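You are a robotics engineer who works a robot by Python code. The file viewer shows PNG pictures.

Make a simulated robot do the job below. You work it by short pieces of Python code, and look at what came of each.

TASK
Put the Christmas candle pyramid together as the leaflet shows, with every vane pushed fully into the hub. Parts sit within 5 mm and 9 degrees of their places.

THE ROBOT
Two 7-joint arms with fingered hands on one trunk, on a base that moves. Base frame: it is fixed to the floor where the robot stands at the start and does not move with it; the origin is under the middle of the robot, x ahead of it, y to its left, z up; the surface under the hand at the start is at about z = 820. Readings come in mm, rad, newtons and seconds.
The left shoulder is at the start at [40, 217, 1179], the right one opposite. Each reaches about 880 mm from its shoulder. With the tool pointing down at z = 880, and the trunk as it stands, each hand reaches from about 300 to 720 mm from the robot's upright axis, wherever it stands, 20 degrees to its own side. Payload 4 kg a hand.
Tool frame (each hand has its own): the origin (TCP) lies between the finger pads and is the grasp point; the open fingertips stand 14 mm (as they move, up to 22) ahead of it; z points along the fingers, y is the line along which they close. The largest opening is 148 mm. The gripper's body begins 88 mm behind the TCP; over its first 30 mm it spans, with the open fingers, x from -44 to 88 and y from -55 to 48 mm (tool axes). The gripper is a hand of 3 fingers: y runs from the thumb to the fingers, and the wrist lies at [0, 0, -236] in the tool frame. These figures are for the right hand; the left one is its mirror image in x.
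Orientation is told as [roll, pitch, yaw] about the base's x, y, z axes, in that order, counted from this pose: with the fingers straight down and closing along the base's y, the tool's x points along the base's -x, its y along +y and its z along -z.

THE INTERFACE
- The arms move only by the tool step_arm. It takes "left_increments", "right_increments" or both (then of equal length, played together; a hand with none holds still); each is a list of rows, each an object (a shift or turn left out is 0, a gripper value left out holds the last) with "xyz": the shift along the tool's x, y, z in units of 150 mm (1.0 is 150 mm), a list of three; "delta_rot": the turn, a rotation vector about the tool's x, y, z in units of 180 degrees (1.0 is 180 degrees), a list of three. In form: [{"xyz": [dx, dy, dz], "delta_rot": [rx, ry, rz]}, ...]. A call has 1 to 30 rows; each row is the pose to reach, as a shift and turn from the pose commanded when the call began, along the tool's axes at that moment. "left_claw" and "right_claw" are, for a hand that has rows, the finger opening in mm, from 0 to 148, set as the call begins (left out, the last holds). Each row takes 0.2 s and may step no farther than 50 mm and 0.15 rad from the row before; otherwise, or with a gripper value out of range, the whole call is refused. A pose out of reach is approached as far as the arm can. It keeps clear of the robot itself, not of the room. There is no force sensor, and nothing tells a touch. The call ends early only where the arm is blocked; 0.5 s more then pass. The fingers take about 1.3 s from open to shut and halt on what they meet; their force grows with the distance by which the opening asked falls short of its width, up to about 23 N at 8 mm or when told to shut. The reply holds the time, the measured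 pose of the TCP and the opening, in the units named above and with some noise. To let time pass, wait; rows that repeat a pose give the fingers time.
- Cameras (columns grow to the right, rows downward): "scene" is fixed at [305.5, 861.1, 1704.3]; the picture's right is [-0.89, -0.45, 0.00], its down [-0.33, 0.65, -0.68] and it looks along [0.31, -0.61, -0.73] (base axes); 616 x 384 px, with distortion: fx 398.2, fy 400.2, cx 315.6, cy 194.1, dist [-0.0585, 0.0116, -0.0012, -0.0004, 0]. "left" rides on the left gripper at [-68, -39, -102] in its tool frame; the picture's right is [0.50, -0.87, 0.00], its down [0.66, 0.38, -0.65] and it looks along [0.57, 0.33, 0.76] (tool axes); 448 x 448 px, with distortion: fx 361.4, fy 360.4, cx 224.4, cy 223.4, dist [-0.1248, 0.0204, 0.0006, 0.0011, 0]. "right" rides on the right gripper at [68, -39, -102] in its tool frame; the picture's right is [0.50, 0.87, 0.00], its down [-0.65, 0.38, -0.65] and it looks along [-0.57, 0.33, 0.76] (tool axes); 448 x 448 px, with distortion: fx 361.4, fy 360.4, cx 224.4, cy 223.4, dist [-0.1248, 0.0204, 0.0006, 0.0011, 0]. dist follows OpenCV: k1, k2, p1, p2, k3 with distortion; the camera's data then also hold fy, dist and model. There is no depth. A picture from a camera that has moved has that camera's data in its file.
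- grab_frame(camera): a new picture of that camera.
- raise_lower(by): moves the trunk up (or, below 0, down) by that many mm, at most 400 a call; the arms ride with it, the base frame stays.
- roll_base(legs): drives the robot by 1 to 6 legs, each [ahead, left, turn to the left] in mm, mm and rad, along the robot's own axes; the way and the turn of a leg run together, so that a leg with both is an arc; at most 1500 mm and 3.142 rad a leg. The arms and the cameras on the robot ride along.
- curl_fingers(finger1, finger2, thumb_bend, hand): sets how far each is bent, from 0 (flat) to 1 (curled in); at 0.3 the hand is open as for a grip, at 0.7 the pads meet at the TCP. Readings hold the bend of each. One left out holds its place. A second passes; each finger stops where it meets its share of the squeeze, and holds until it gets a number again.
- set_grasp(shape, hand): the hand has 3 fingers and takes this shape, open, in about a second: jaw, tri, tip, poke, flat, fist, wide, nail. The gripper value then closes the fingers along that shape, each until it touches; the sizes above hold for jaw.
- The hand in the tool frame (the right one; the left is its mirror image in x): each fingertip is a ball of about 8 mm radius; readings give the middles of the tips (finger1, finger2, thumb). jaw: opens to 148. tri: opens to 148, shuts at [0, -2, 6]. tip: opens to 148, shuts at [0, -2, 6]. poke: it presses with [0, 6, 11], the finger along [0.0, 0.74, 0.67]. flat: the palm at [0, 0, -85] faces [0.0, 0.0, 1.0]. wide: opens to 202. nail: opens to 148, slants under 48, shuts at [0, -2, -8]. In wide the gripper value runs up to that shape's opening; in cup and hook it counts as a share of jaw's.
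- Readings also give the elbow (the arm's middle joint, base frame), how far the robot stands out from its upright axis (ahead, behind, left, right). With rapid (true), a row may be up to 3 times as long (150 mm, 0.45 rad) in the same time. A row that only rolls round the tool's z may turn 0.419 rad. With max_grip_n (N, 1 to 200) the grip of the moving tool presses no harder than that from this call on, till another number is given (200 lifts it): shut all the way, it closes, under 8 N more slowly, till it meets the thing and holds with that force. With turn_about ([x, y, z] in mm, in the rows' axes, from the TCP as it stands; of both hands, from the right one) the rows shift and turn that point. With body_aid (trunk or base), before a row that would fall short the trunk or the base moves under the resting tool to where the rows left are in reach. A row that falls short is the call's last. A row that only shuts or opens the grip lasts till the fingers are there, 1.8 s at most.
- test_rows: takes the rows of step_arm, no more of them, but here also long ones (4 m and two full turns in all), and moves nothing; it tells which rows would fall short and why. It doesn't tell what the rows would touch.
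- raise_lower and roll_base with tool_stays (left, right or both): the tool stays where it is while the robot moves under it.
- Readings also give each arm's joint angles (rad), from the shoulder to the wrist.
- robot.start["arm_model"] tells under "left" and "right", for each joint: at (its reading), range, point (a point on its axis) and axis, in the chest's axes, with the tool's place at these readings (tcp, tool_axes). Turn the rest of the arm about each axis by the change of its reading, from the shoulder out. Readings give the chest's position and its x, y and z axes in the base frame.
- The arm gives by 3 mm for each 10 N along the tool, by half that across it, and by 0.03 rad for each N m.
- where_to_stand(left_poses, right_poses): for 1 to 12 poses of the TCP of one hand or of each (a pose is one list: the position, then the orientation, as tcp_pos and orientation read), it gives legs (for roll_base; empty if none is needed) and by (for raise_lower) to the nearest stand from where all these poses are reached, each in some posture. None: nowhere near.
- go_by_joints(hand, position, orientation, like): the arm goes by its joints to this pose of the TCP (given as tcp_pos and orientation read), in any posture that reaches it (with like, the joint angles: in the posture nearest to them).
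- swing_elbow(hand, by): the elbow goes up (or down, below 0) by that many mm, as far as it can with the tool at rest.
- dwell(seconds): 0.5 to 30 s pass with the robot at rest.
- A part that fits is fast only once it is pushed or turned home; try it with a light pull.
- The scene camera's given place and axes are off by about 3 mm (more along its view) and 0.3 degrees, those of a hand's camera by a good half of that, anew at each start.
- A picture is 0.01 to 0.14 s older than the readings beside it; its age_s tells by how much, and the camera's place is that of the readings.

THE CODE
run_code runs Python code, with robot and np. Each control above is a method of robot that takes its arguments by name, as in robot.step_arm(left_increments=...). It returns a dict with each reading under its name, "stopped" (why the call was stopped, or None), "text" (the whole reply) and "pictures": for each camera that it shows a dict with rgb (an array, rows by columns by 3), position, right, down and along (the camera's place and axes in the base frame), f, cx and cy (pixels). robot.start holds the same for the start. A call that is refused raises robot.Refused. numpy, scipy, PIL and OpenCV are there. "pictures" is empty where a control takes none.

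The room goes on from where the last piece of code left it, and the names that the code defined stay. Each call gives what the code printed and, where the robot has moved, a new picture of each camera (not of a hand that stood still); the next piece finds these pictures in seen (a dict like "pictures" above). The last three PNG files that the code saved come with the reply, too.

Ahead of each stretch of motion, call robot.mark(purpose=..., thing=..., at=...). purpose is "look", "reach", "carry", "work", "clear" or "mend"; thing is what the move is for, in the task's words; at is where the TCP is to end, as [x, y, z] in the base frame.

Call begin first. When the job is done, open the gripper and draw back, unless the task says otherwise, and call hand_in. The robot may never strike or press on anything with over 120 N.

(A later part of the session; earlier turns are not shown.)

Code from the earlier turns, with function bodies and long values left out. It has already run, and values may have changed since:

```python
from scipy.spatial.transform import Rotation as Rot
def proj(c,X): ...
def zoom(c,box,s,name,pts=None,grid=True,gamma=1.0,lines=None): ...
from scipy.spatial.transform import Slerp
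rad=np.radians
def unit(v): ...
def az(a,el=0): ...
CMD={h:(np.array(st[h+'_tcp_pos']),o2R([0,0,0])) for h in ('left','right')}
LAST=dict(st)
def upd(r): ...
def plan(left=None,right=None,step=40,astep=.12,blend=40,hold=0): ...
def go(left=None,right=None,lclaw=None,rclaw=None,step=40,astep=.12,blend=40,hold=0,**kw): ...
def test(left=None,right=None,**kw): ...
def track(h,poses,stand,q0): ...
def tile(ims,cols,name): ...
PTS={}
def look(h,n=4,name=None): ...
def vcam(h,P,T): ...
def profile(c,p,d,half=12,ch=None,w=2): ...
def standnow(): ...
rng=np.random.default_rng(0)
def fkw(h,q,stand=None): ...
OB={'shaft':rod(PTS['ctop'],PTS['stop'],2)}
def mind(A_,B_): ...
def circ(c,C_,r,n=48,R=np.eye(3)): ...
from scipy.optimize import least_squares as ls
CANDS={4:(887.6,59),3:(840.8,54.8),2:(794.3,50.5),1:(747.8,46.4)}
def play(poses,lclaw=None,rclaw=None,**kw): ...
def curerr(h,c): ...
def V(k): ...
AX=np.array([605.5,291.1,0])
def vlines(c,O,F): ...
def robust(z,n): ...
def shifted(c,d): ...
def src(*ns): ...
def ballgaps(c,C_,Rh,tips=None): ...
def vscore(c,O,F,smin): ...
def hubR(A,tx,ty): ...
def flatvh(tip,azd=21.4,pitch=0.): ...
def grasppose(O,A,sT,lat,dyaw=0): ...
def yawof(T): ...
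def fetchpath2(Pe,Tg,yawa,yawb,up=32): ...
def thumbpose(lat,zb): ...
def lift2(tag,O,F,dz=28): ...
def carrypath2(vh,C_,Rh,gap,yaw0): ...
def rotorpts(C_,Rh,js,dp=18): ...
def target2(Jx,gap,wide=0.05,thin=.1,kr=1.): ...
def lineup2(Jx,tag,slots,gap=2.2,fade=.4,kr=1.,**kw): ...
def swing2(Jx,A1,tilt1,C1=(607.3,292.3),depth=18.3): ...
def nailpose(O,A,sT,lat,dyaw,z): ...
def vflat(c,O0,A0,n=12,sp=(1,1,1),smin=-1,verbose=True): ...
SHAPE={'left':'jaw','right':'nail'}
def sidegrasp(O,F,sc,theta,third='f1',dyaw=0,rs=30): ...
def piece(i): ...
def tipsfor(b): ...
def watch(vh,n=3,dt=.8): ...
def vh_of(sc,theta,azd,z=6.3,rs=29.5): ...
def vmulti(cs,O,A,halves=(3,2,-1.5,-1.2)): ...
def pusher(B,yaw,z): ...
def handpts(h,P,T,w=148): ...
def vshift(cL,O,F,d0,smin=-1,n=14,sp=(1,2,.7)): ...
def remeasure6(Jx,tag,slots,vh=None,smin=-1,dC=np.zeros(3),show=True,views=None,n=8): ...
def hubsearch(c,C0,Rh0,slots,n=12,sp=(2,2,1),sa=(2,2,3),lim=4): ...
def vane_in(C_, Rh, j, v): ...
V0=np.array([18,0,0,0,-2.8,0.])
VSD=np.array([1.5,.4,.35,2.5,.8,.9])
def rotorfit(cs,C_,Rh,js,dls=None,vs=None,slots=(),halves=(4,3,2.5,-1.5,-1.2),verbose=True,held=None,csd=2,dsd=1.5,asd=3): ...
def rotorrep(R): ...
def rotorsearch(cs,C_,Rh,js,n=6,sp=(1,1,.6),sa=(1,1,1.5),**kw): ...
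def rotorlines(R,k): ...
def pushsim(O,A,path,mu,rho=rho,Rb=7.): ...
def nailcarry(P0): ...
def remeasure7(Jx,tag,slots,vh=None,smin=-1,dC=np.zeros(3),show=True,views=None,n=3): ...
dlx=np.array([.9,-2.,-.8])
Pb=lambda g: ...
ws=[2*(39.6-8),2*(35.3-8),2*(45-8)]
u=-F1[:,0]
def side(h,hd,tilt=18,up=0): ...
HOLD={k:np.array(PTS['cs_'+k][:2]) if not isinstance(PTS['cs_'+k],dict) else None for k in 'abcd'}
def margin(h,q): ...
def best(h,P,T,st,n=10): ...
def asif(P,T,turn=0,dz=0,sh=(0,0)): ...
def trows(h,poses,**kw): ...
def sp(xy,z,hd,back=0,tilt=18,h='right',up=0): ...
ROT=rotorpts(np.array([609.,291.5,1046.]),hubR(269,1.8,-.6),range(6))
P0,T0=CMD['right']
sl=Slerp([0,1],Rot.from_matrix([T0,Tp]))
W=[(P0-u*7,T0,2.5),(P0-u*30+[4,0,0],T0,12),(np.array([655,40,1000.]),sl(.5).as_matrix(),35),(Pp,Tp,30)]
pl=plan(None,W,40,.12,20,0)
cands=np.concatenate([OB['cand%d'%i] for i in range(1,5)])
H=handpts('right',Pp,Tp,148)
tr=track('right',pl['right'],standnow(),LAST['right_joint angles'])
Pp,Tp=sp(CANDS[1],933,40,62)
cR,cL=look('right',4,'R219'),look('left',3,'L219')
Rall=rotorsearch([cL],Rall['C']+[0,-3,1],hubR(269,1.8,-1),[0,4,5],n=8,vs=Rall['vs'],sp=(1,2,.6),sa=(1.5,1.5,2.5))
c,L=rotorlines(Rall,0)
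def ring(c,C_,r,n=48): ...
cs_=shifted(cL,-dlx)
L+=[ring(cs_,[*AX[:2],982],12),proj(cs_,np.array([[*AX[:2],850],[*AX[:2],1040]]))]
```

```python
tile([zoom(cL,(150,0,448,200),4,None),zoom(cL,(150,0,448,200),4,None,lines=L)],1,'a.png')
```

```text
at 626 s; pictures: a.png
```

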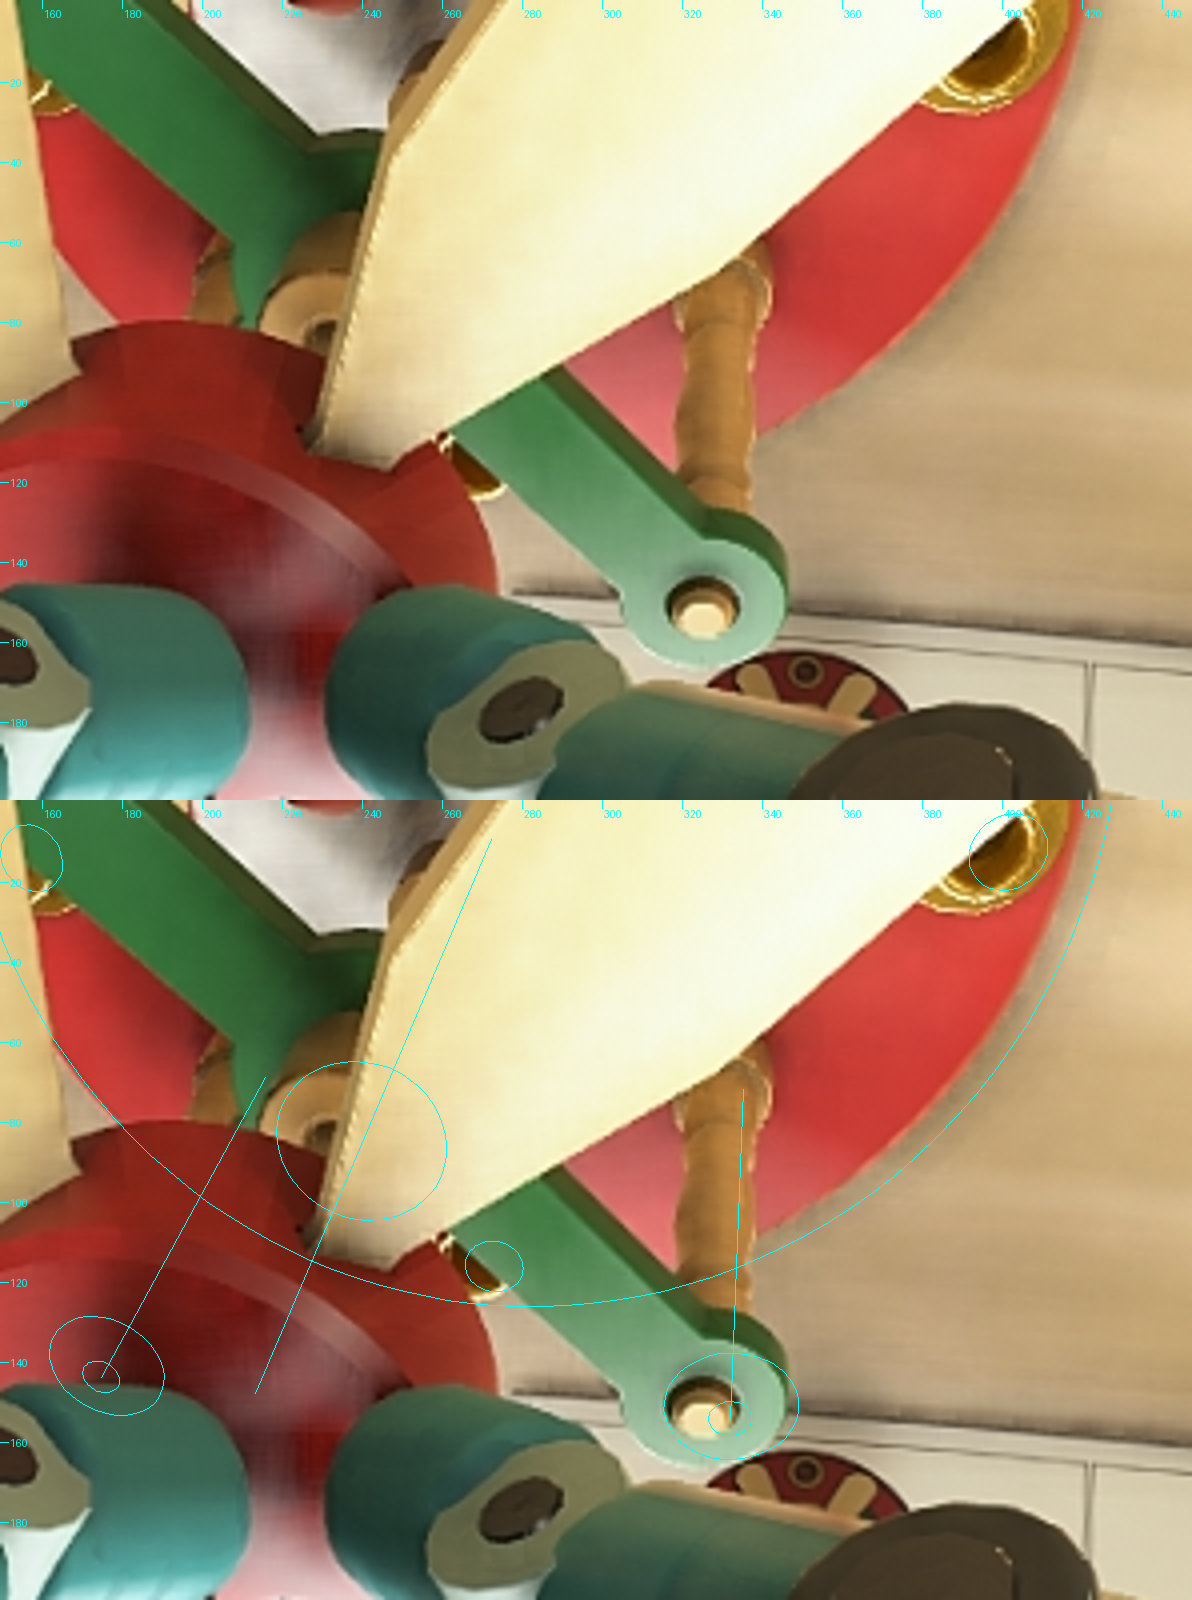

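```python
PL,TL=CMD['left']
Pv=np.array([570,345,1195.]); Pk=np.array([215,430,1130.]); Tk=Rot.from_rotvec([0,0,rad(35)]).as_matrix()@TL
print(trows('left',[(PL+[-5,9,14],TL),(Pv,TL),((Pv+Pk)/2,TL),(Pk,Tk)]))
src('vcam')
cv=vcam('left',Pv,TL); print(proj(cv,np.array([[606,290,1046]]+[[606+120*np.cos(rad(a)),290+120*np.sin(rad(a)),1050] for a in(30,90,150,210,270,330)])).round(0))
```

```text
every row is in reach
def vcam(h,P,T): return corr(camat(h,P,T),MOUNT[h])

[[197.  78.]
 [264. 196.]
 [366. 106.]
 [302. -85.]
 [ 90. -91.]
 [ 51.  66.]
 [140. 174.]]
at 626 s; pictures: scene
```

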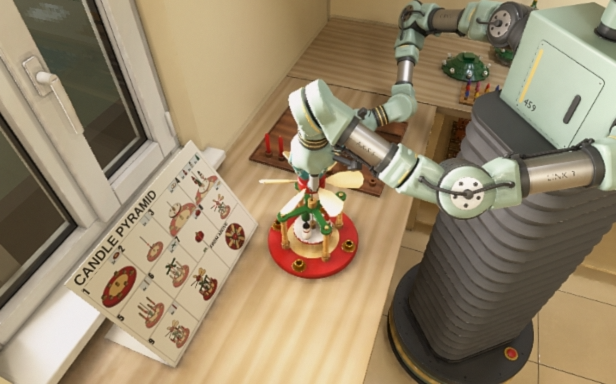

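```python
Pv=np.array([500,325,1135.])
cv=vcam('left',Pv,TL); print(proj(cv,np.array([[606,290,1046]]+[[606+120*np.cos(rad(a)),290+120*np.sin(rad(a)),1050] for a in(30,90,150,210,270,330)])).round(0))
ROT=rotorpts(np.array([607.9,287.3,1045.6]),hubR(268.7,1.6,-1.6),range(6))
W=[(PL+[-4,7,5],TL,5),(PL+[-14,13,32],TL,18),(PL+[-50,14,52],TL,30),(Pv,TL,30)]
pl=plan(W,None,40,.12,12,0)
print([(round(mind(handpts('left',P_,T_,10),ROT)),round(mind(handpts('left',P_,T_,148),ROT))) for P_,T_ in pl['left']])
```

```text
[[204. 207.]
 [267. 296.]
 [367. 242.]
 [311.  96.]
 [ 95.  69.]
 [ 60. 184.]
 [147. 270.]]
[(14, 16), (15, 18), (21, 25), (36, 38), (47, 44), (50, 53), (51, 64), (54, 70)]
at 626 s; pictures: none, as the robot has not moved
```

```python
robot.mark(purpose='clear',thing='hub',at=Pv.tolist())
play({'left':pl['left'][:4]}); play({'left':pl['left'][4:]},lclaw=148)
cL=look('left',5,'L220'); print(LAST['left_width'],LAST['time'])
Rall=rotorsearch([cL],np.array([607.5,288.5,1045.8]),hubR(268.7,1.6,-1.6),list(range(6)),n=6,vs={j:np.array([18.2,0,0,.5,-2.7,0]) for j in range(6)},sp=(1.2,1.5,1),sa=(1,1,1),csd=4)
c,L=rotorlines(Rall,0)
tile([zoom(cL,(0,30,448,350),3,None,grid=False)],1,'a.png');tile([zoom(c,(0,30,448,350),3,None,lines=L,grid=False)],1,'b.png')
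```

```text
146.9 629.1
score 325.4 hub [ 610.1  287.8 1042.7] az 269.2 tilt [ 2.  -0.4] dl [] [(0, None, 41), (0, 0, 94), (0, 1, 67), (0, 2, 16), (0, 3, 79), (0, 4, 4), (0, 5, 94)]
  slot 0 [19.  -0.6 -0.1 -0.  -2.7 -1.3] depth sd 0.29
  slot 1 [16.2  0.2 -0.   1.3 -1.9 -0.4] depth sd 0.6
  slot 2 [19.1 -0.2  0.2  3.7 -0.4 -0.4] depth sd 1.16
  slot 3 [16.9  0.1 -0.7  4.6 -2.8  0.1] depth sd 0.43
  slot 4 [17.6 -0.   0.   0.1 -2.8 -0. ] depth sd 0.86
  slot 5 [18.3 -0.5 -0.1 -2.8 -2.2 -0.8] depth sd 0.28
at 629 s; pictures: scene, right, left, a.png, b.png
```

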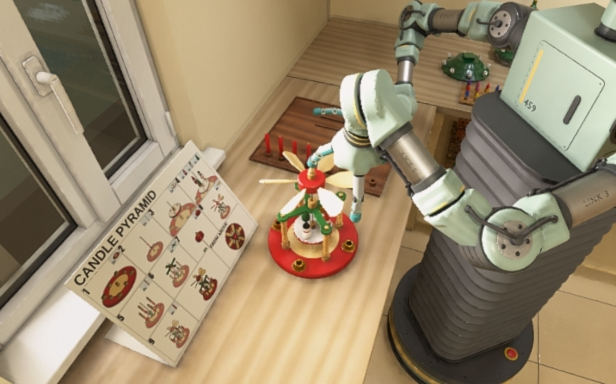

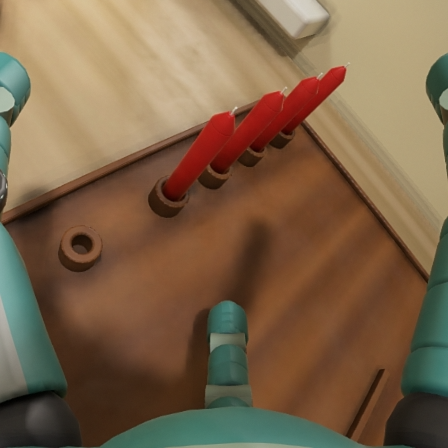

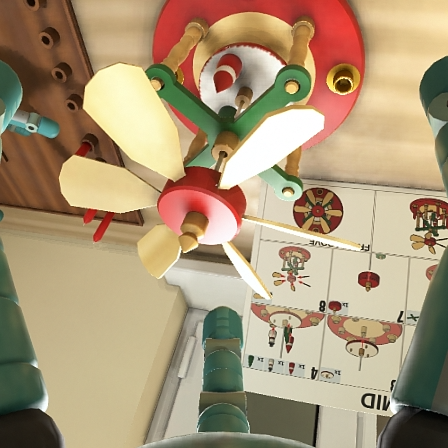

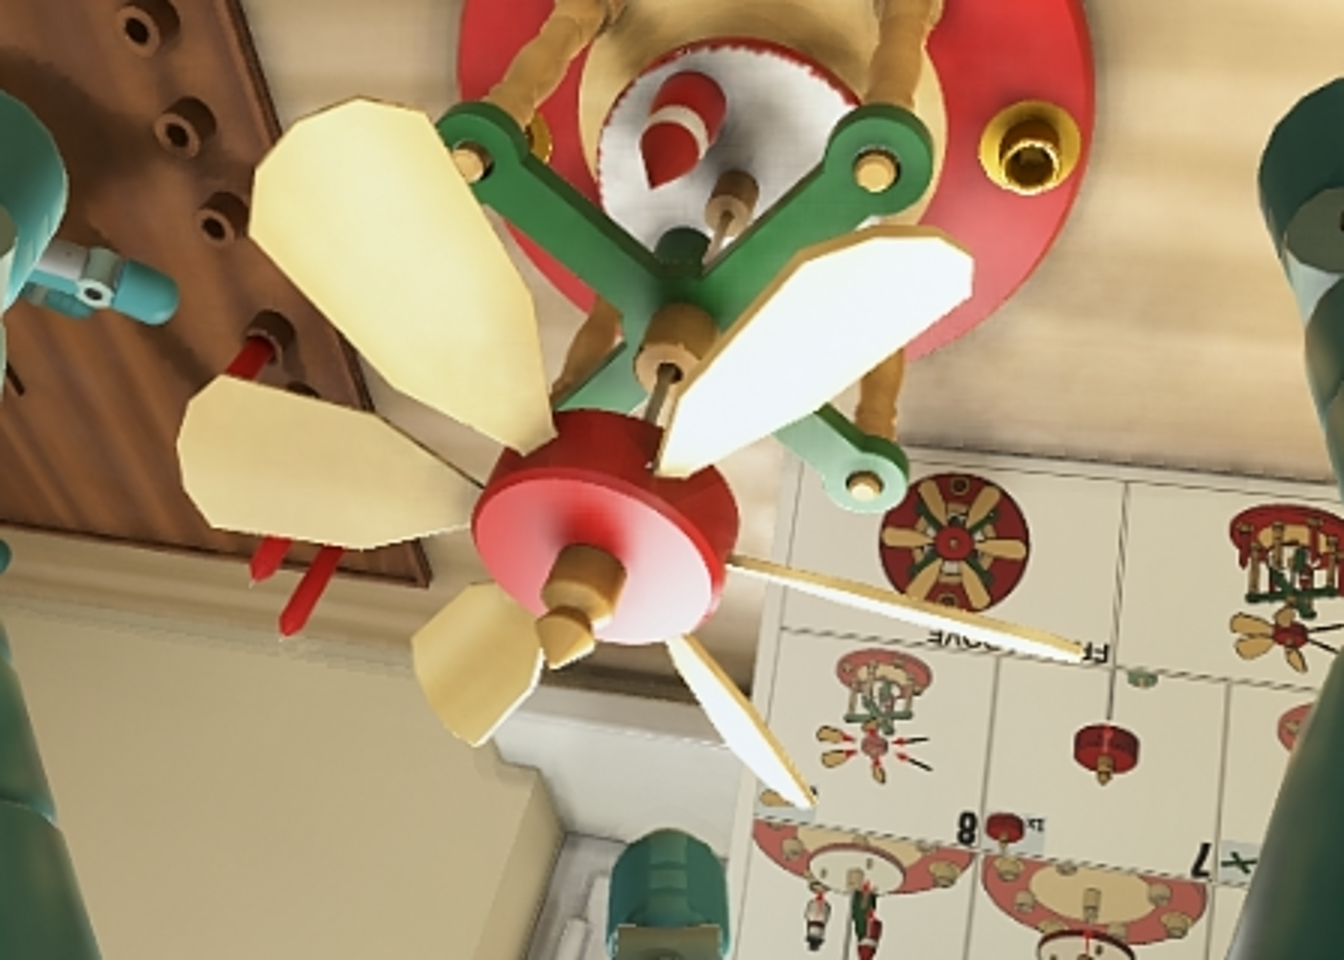

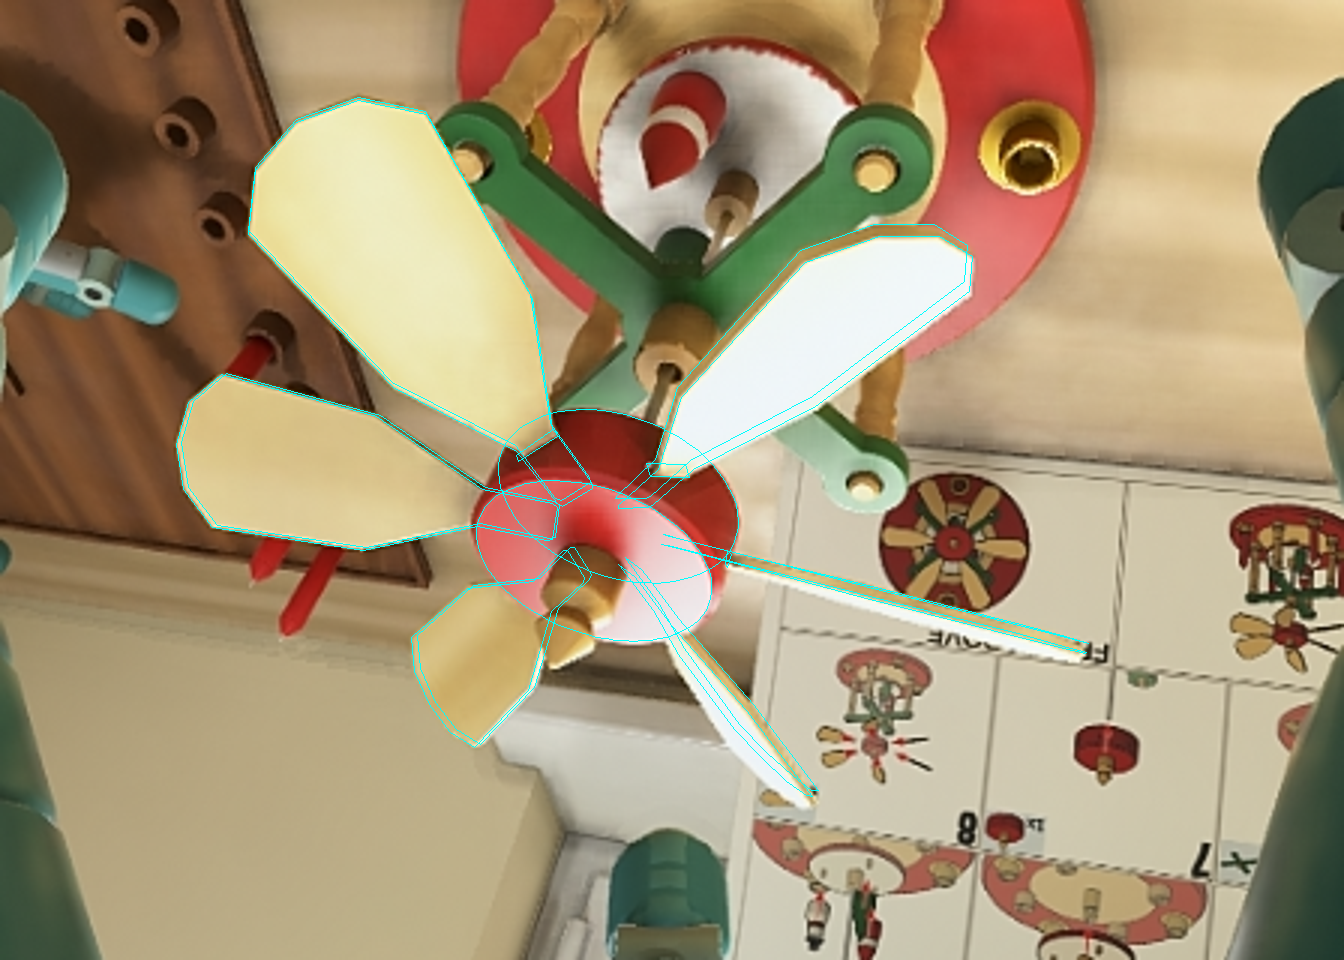

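```python
cS=look('scene',12,'S220'); print(V0,VSD)
v0={j:np.array([18.3,0,0,.5,-2.7,0]) for j in range(6)}
for sd in(1,):
    Ra=rotorsearch([V('L219'),cL],np.array([607.9,287.3,1045.6]),hubR(268.7,1.6,-1.6),list(range(6)),n=8,vs=v0,sp=(.5,.5,.3),sa=(.6,.6,.5),dls=[[-1,0,1.]],csd=1)
c,L=rotorlines(Ra,0); c1,L1=rotorlines(Ra,1)
tile([zoom(V('L219'),(90,160,350,330),5,None,grid=False,lines=L),zoom(cL,(120,185,380,315),5,None,grid=False,lines=L1)],1,'a.png')
```

```text
[18.   0.   0.   0.  -2.8  0. ] [1.5  0.4  0.35 2.5  0.8  0.9 ]
score 532.5 hub [ 608.1  287.1 1045.3] az 269.4 tilt [ 1.5 -1.4] dl [array([ 1.5,  0.9, -1.9])] [(0, None, 65), (0, 0, 60), (0, 1, 44), (0, 2, 8), (0, 4, 44), (0, 5, 38), (1, None, 42), (1, 0, 95), (1, 1, 66), (1, 2, 10), (1, 3, 64), (1, 4, 4), (1, 5, 95)]
  slot 0 [18.7 -0.4 -0.1 -0.4 -3.2 -0.7] depth sd 0.18
  slot 1 [16.3  0.1 -0.3  0.3 -2.  -0.8] depth sd 0.55
  slot 2 [15.8  0.2 -0.3 -2.1 -4.3 -0.1] depth sd 1.08
  slot 3 [17.6  0.1 -0.9  4.2 -2.2  0. ] depth sd 0.37
  slot 4 [18.3 -0.3  0.2  0.2 -2.9 -0. ] depth sd 0.29
  slot 5 [18.6 -0.4 -0.3 -2.1 -2.8 -0.2] depth sd 0.15
at 629 s; pictures: a.png
```

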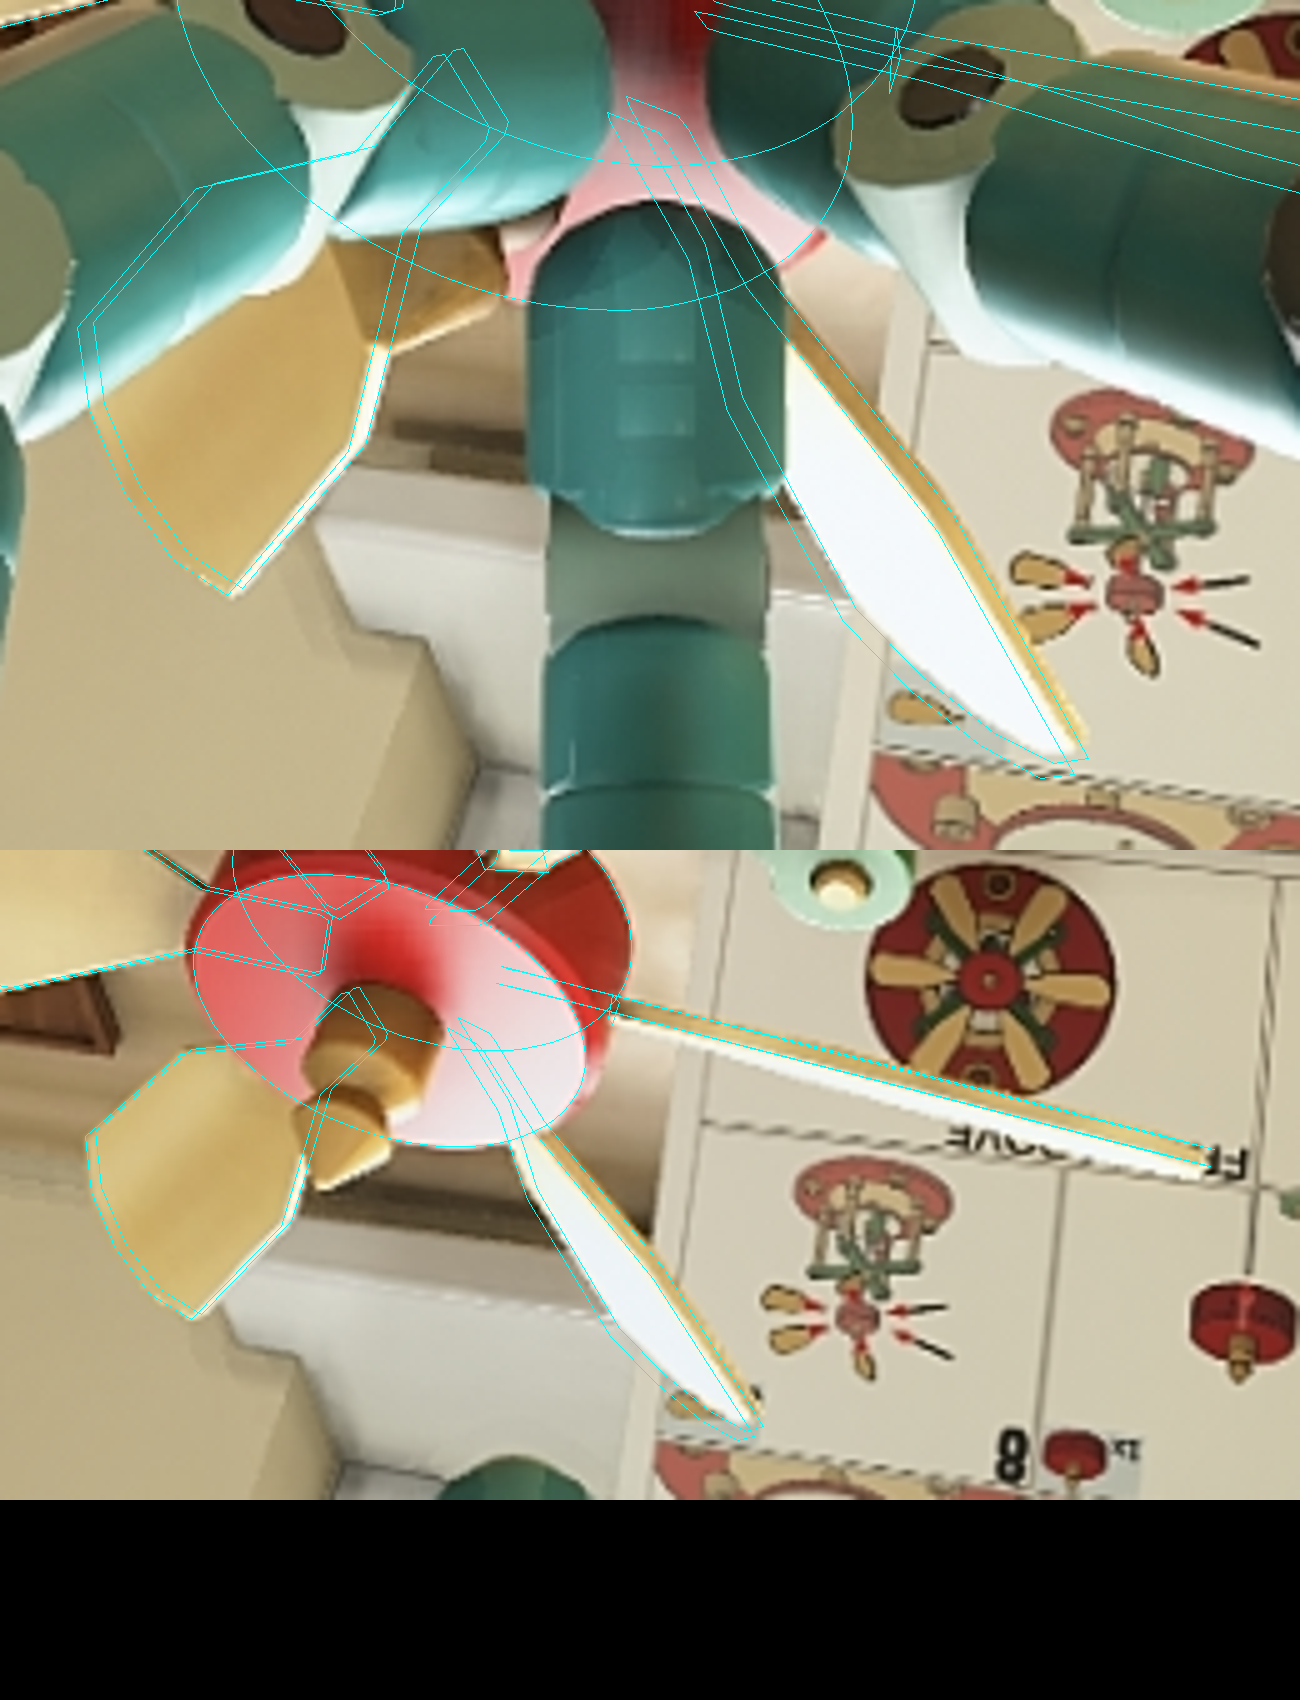

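```python
poses={'L216':([610.2,289.7,1046.3],hubR(269.9,1.6,-.7)),'L217':([610.3,289.7,1046.],hubR(269.1,1.9,-.6)),'L219':(Ra['C'],Ra['Rh'])}
ims=[]
for k,(C_,Rh_) in poses.items():
    c=V(k); C_=np.array(C_); L=vlines(c,*vane_in(C_,Rh_,1,[18.5,-.1,0,2,-2.4,0]))+vlines(c,*vane_in(C_,Rh_,2,[18.3,0,0,.5,-2.7,0]))
    ims+=[zoom(c,(95,200,325,320),4,None,grid=False,lines=L)]
c=shifted(cL,Ra['dls'][1]); L=sum([vlines(c,*vane_in(Ra['C'],Ra['Rh'],j,[18.3,0,0,.5,-2.7,0])) for j in(1,2,3)],[])
ims+=[zoom(c,(130,200,370,320),4,None,grid=False,lines=L)]
for i in ims: i.thumbnail((890,890))
tile(ims,2,'a.png')
Rs=rotorsearch([cS],np.array([607,290,1045.6]),Ra['Rh'],list(range(6)),n=6,vs=v0,sp=(1.5,1.5,1),sa=(.6,.6,.5),csd=3)
c,L=rotorlines(Rs,0); tile([zoom(cS,(250,140,370,230),7,None),zoom(cS,(250,140,370,230),7,None,lines=L)],2,'b.png')
```

```text
score 294.3 hub [ 608.6  289.2 1045.1] az 269.3 tilt [ 1.3 -2.1] dl [] [(0, None, 57), (0, 0, 34), (0, 1, 89), (0, 2, 88), (0, 3, 31), (0, 4, 5), (0, 5, 63)]
  slot 0 [20.  -0.1 -0.1 -0.3 -2.7 -1.3] depth sd 0.82
  slot 1 [19.5  0.1 -0.2 -2.7 -2.3  0.5] depth sd 1.01
  slot 2 [17.8 -0.1  0.7  3.7 -2.1 -0. ] depth sd 0.92
  slot 3 [17.   0.2 -0.3 -1.2 -1.   0.2] depth sd 0.95
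  slot 4 [18.8 -0.1  0.   0.8 -3.1 -0.4] depth sd 1.16
  slot 5 [17.4 -0.1  0.  -0.  -3.  -0.2] depth sd 0.48
at 629 s; pictures: a.png, b.png
```

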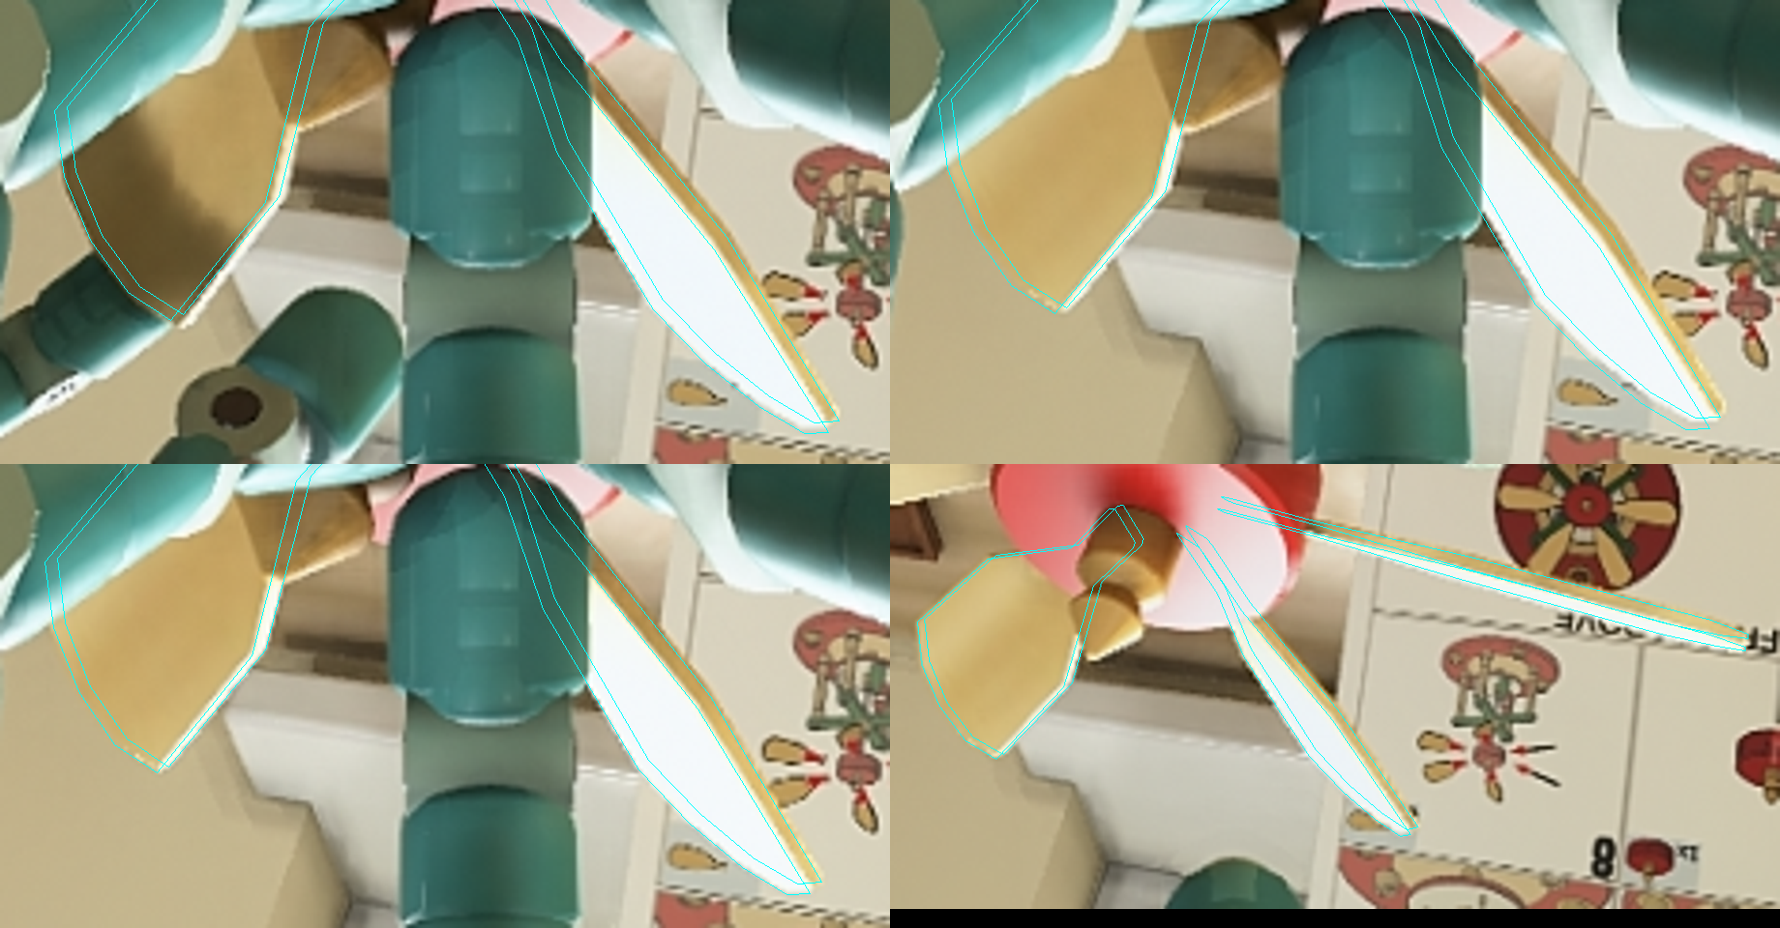

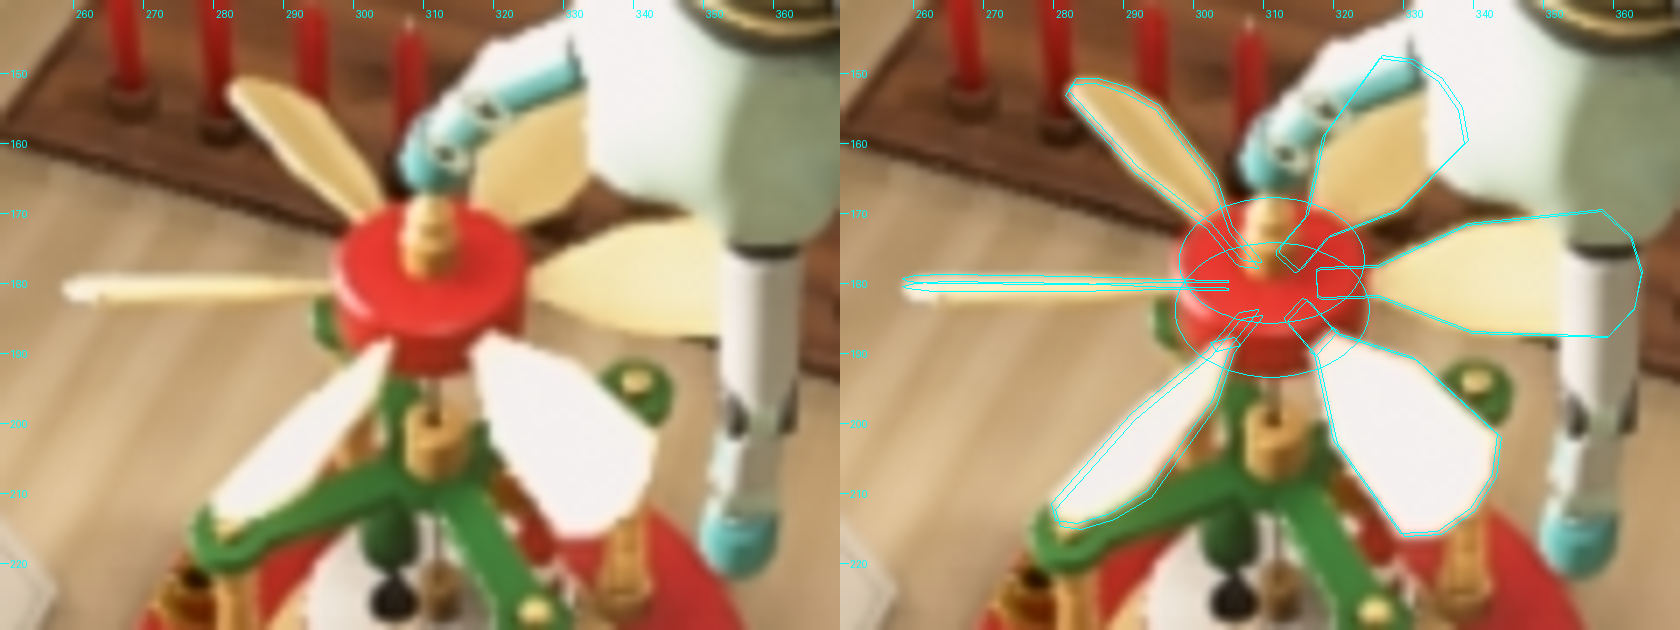

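```python
cR=look('right',6,'R221')
L=[]
for k in(1,2):
    x=CANDS[k]; L+=[circ(cR,[*x,840],12),circ(cR,[*x,840],7),circ(cR,[*x,826.4],12),circ(cR,[*x,910],6.25),proj(cR,np.array([[*x,829],[*x,925]]))]
tile([zoom(cR,(135,80,300,230),5,None,gamma=.7),zoom(cR,(135,80,300,230),5,None,gamma=.7,lines=L)],2,'a.png')
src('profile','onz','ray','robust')
```

```text
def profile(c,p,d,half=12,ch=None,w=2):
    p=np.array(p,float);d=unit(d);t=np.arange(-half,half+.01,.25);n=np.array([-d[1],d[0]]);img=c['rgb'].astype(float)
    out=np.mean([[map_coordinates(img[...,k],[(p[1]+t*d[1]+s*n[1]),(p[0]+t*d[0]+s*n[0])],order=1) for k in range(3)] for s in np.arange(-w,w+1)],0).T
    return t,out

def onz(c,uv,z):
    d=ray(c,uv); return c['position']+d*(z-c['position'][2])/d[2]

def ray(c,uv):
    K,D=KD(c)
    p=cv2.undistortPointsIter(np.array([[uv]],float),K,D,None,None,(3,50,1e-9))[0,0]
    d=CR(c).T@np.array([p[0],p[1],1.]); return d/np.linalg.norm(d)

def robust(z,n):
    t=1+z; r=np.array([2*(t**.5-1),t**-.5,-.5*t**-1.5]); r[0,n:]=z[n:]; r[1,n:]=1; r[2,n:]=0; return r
at 629 s; pictures: a.png
```

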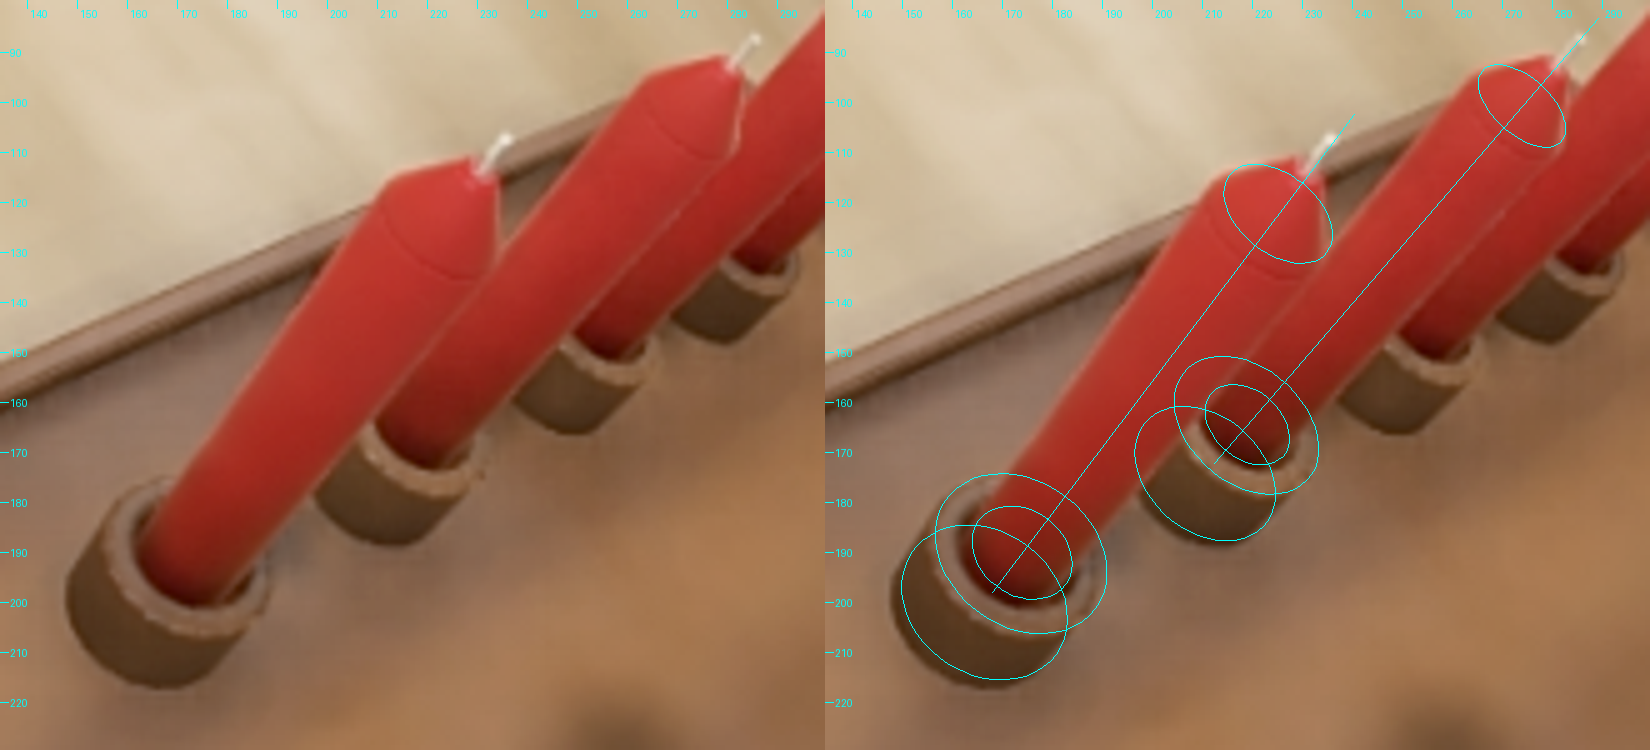

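```python
def eobs(c,X,half,gmin=1.5):
    """X: list of polylines (3D) -> index, edge pixel, normal"""
    I=[];Pp=[];N=[];k0=0; Hh,Ww=c['rgb'].shape[:2]
    for Lx in X:
        uv=proj(c,Lx); tg=np.gradient(uv,axis=0)
        for i,p in enumerate(uv):
            if not(4<p[0]<Ww-5 and 4<p[1]<Hh-5): continue
            nn=unit([tg[i][1],-tg[i][0]]); tt,o=profile(c,p,nn,half+1,w=1); o=np.sqrt(np.maximum(o,0))*16
            g=np.convolve(np.linalg.norm(np.gradient(o,axis=0),axis=1),np.ones(5)/5,'same')
            k=np.argmax((g*np.exp(-.5*(tt/(half*1.2))**2))[3:-3])+3
            if g[k]<gmin or g[k]<g[k-1]-1e-9 and g[k-1]<g[k-2] and k<5 or k>len(g)-5 or k<4: continue
            a,b=max(k-4,0),min(k+5,len(g)); wg=np.maximum(g[a:b]-.6*g[k],0)
            I.append(k0+i); Pp.append(p+nn*(wg@tt[a:b])/wg.sum()); N.append(nn)
        k0+=len(Lx)
    return np.array(I,int),np.array(Pp).reshape(-1,2),np.array(N).reshape(-1,2)
def efit(cs,model,x0,sd,halves=(4,2.5,1.5,1.2),xs=None,gmin=1.5):
    cs=cs if isinstance(cs,list) else [cs]; x0=np.array(x0,float); x=x0.copy() if xs is None else np.array(xs,float); sd=np.array(sd,float)
    for hf in halves:
        ob=[eobs(c,model(c,x),hf,gmin) for c in cs]; n=sum(len(o[0]) for o in ob)
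        f=lambda x:np.r_[np.concatenate([((proj(c,np.concatenate(model(c,x))[o[0]])-o[1])*o[2]).sum(1)/.35 for c,o in zip(cs,ob) if len(o[0])]),(x-x0)/sd]
        s=ls(f,x,loss=lambda z:robust(z,n),max_nfev=20,x_scale=sd); x=s.x
    return dict(x=x,sd=np.sqrt(np.diag(np.linalg.inv(s.jac.T@s.jac))),score=np.exp(-s.fun[:n]**2).sum(),n=n,tot=sum(len(np.concatenate(model(c,x))) for c in cs))
def esearch(cs,model,x0,sd,sp,n=5,**kw):
    R=[efit(cs,model,x0,sd,xs=np.array(x0,float)+rng.normal(0,1,len(x0))*np.array(sp)*(i>0),**kw) for i in range(n)]
    b=max(R,key=lambda r:r['score']); print('score',round(b['score'],1),'of',b['n'],b['tot'],'x',b['x'].round(2),'sd',b['sd'].round(2)); return b
def bas(c,X,d):
    v=c['position']-X; f=unit(v-d*(v@d)); return f,np.cross(d,f),np.linalg.norm(v-d*(v@d))
def sil(c,X,d,R,s0,s1,n,sides=(-1,1)):
    f,l,D=bas(c,X,d); a=np.arccos(R/D); s=np.linspace(s0,s1,n)[:,None]
    return [X+R*(f*np.cos(a)+k*l*np.sin(a))+s*d for k in sides]
def arc(c,X,d,R,a0,a1,n):
    f,l,D=bas(c,X,d); a=rad(np.linspace(a0,a1,n))[:,None]; return X+R*(f*np.cos(a)+l*np.sin(a))
def mlines(c,model,x): return [proj(c,Lx) for Lx in model(c,x)]
Z=np.array([0,0,1.])
def cupmodel(c,x):   # cup xy, top z, Ro, Ri ; candle dxy at cup top, lean xy, R, cone z, tip z
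    C_=np.array([x[0],x[1],x[2]]); d=unit([rad(x[7]),rad(x[8]),1]); X=C_+[x[5],x[6],0]
    f,l,D=bas(c,X,d); top=X+d*(x[11]-x[2]); cb=X+d*(x[10]-x[2])
    cone=[np.linspace(cb+x[9]*(f*np.cos(1.85)+k*l*np.sin(1.85)),top+x[12]*(f*np.cos(1.85)+k*l*np.sin(1.85)),8)[1:-1] for k in(-1,1)]
    return [arc(c,C_,Z,x[3],-130,130,26),arc(c,C_,Z,x[4],-100,100,16),arc(c,np.array([x[0],x[1],826.4]),Z,x[3],-80,80,18)]+sil(c,C_,Z,x[3],-12,-2,5)+sil(c,X,d,x[9],14,64,22)+[arc(c,cb,d,x[9],-70,70,12)]+cone
x0=[747.3,46.4,840,12.3,8.3,0,0,0,0,6.6,907,916,2]
F1c=esearch(cR,cupmodel,x0,[3,3,1.5,1,1,.3,.3,.3,.3,1,3,3,.5],[.5,.5,.5,.2,.2,0,0,0,0,.2,1,1,0],gmin=.6)
tile([zoom(cR,(135,90,260,230),6,None,gamma=.7,lines=mlines(cR,cupmodel,F1c['x']))],1,'a.png')
```

```text
score 74.9 of 138 138 x [745.49  45.89 841.61  11.85   8.05   0.18  -0.33   0.01   0.2    6.78 909.65 917.19   2.05] sd [0.11 0.06 0.19 0.06 0.11 0.28 0.16 0.27 0.16 0.06 0.42 0.85 0.48]
at 629 s; pictures: a.png
```

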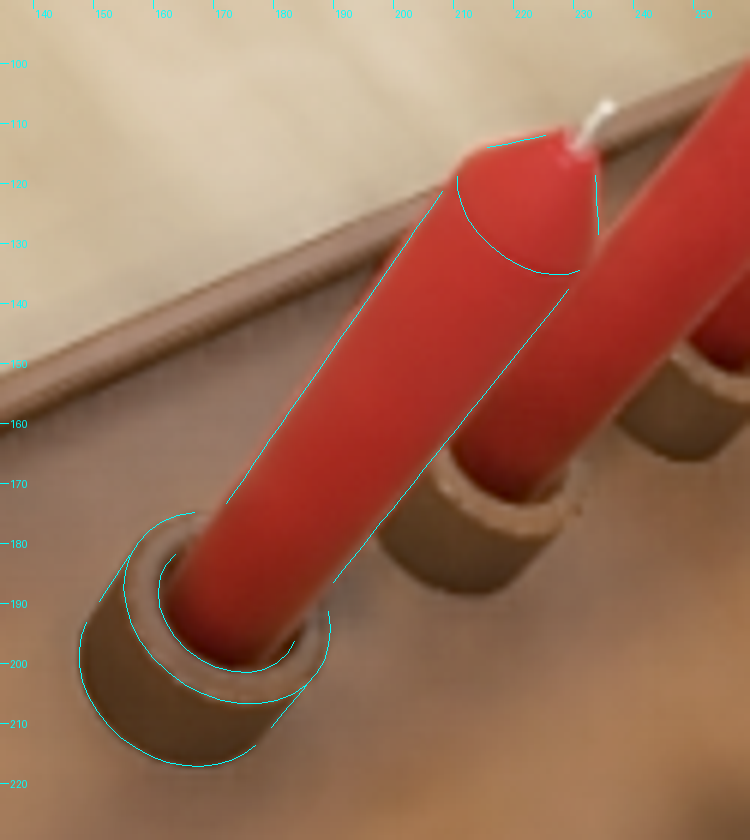

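```python
TILT=16
def cpose(xy,z0,hd,back=0,y=-5.6,tilt=None):
    T=side('right',hd,tilt or TILT,0); return np.r_[xy[:2],z0]-T@[0,y,6]-az(hd)*back,T
c1=np.array([746.5,46.3]); e=curerr('right',cR); print(e.round(1))
Pg,Tg=cpose(c1,887,40); Pb,_=cpose(c1,893,40,24)
WR=[(Pb,Tg,14),(Pg,Tg,8)]; WL=[(Pk,Tk,40)]
pl=plan(WL,WR,40,.12,14,0)
print([(p[0].round(0)[2],round(mind(handpts('right',*p,46),cands))) for p in pl['right']])
robot.mark(purpose='reach',thing='candle',at=Pg.tolist())
play(pl,lclaw=60,rclaw=46)
cR=look('right',5,'R222'); print(LAST['right_fingertips'],LAST['left_elbow'],curerr('right',cR).round(1))
tile([zoom(cR,(0,0,448,448),2,None,gamma=.8),zoom(cR,(0,0,448,448),2,None,gamma=.8,lines=mlines(cR,cupmodel,F1c['x']))],2,'a.png')
```

```text
[-0.6  0.5 -0.4]
[(np.float64(930.0), 46), (np.float64(922.0), 37), (np.float64(914.0), 28), (np.float64(906.0), 20), (np.float64(898.0), 13), (np.float64(894.0), 9), (np.float64(892.0), 7), (np.float64(891.0), 6), (np.float64(889.0), 6), (np.float64(889.0), 6)]
[[27.4, 14.5, 5.8], [-25.4, 15.0, 6.3], [0.0, -31.0, 5.7]] [-89.4, 503.5, 1234.2] [-0.2  1.   0.8]
at 633 s; pictures: scene, right, left, a.png
```

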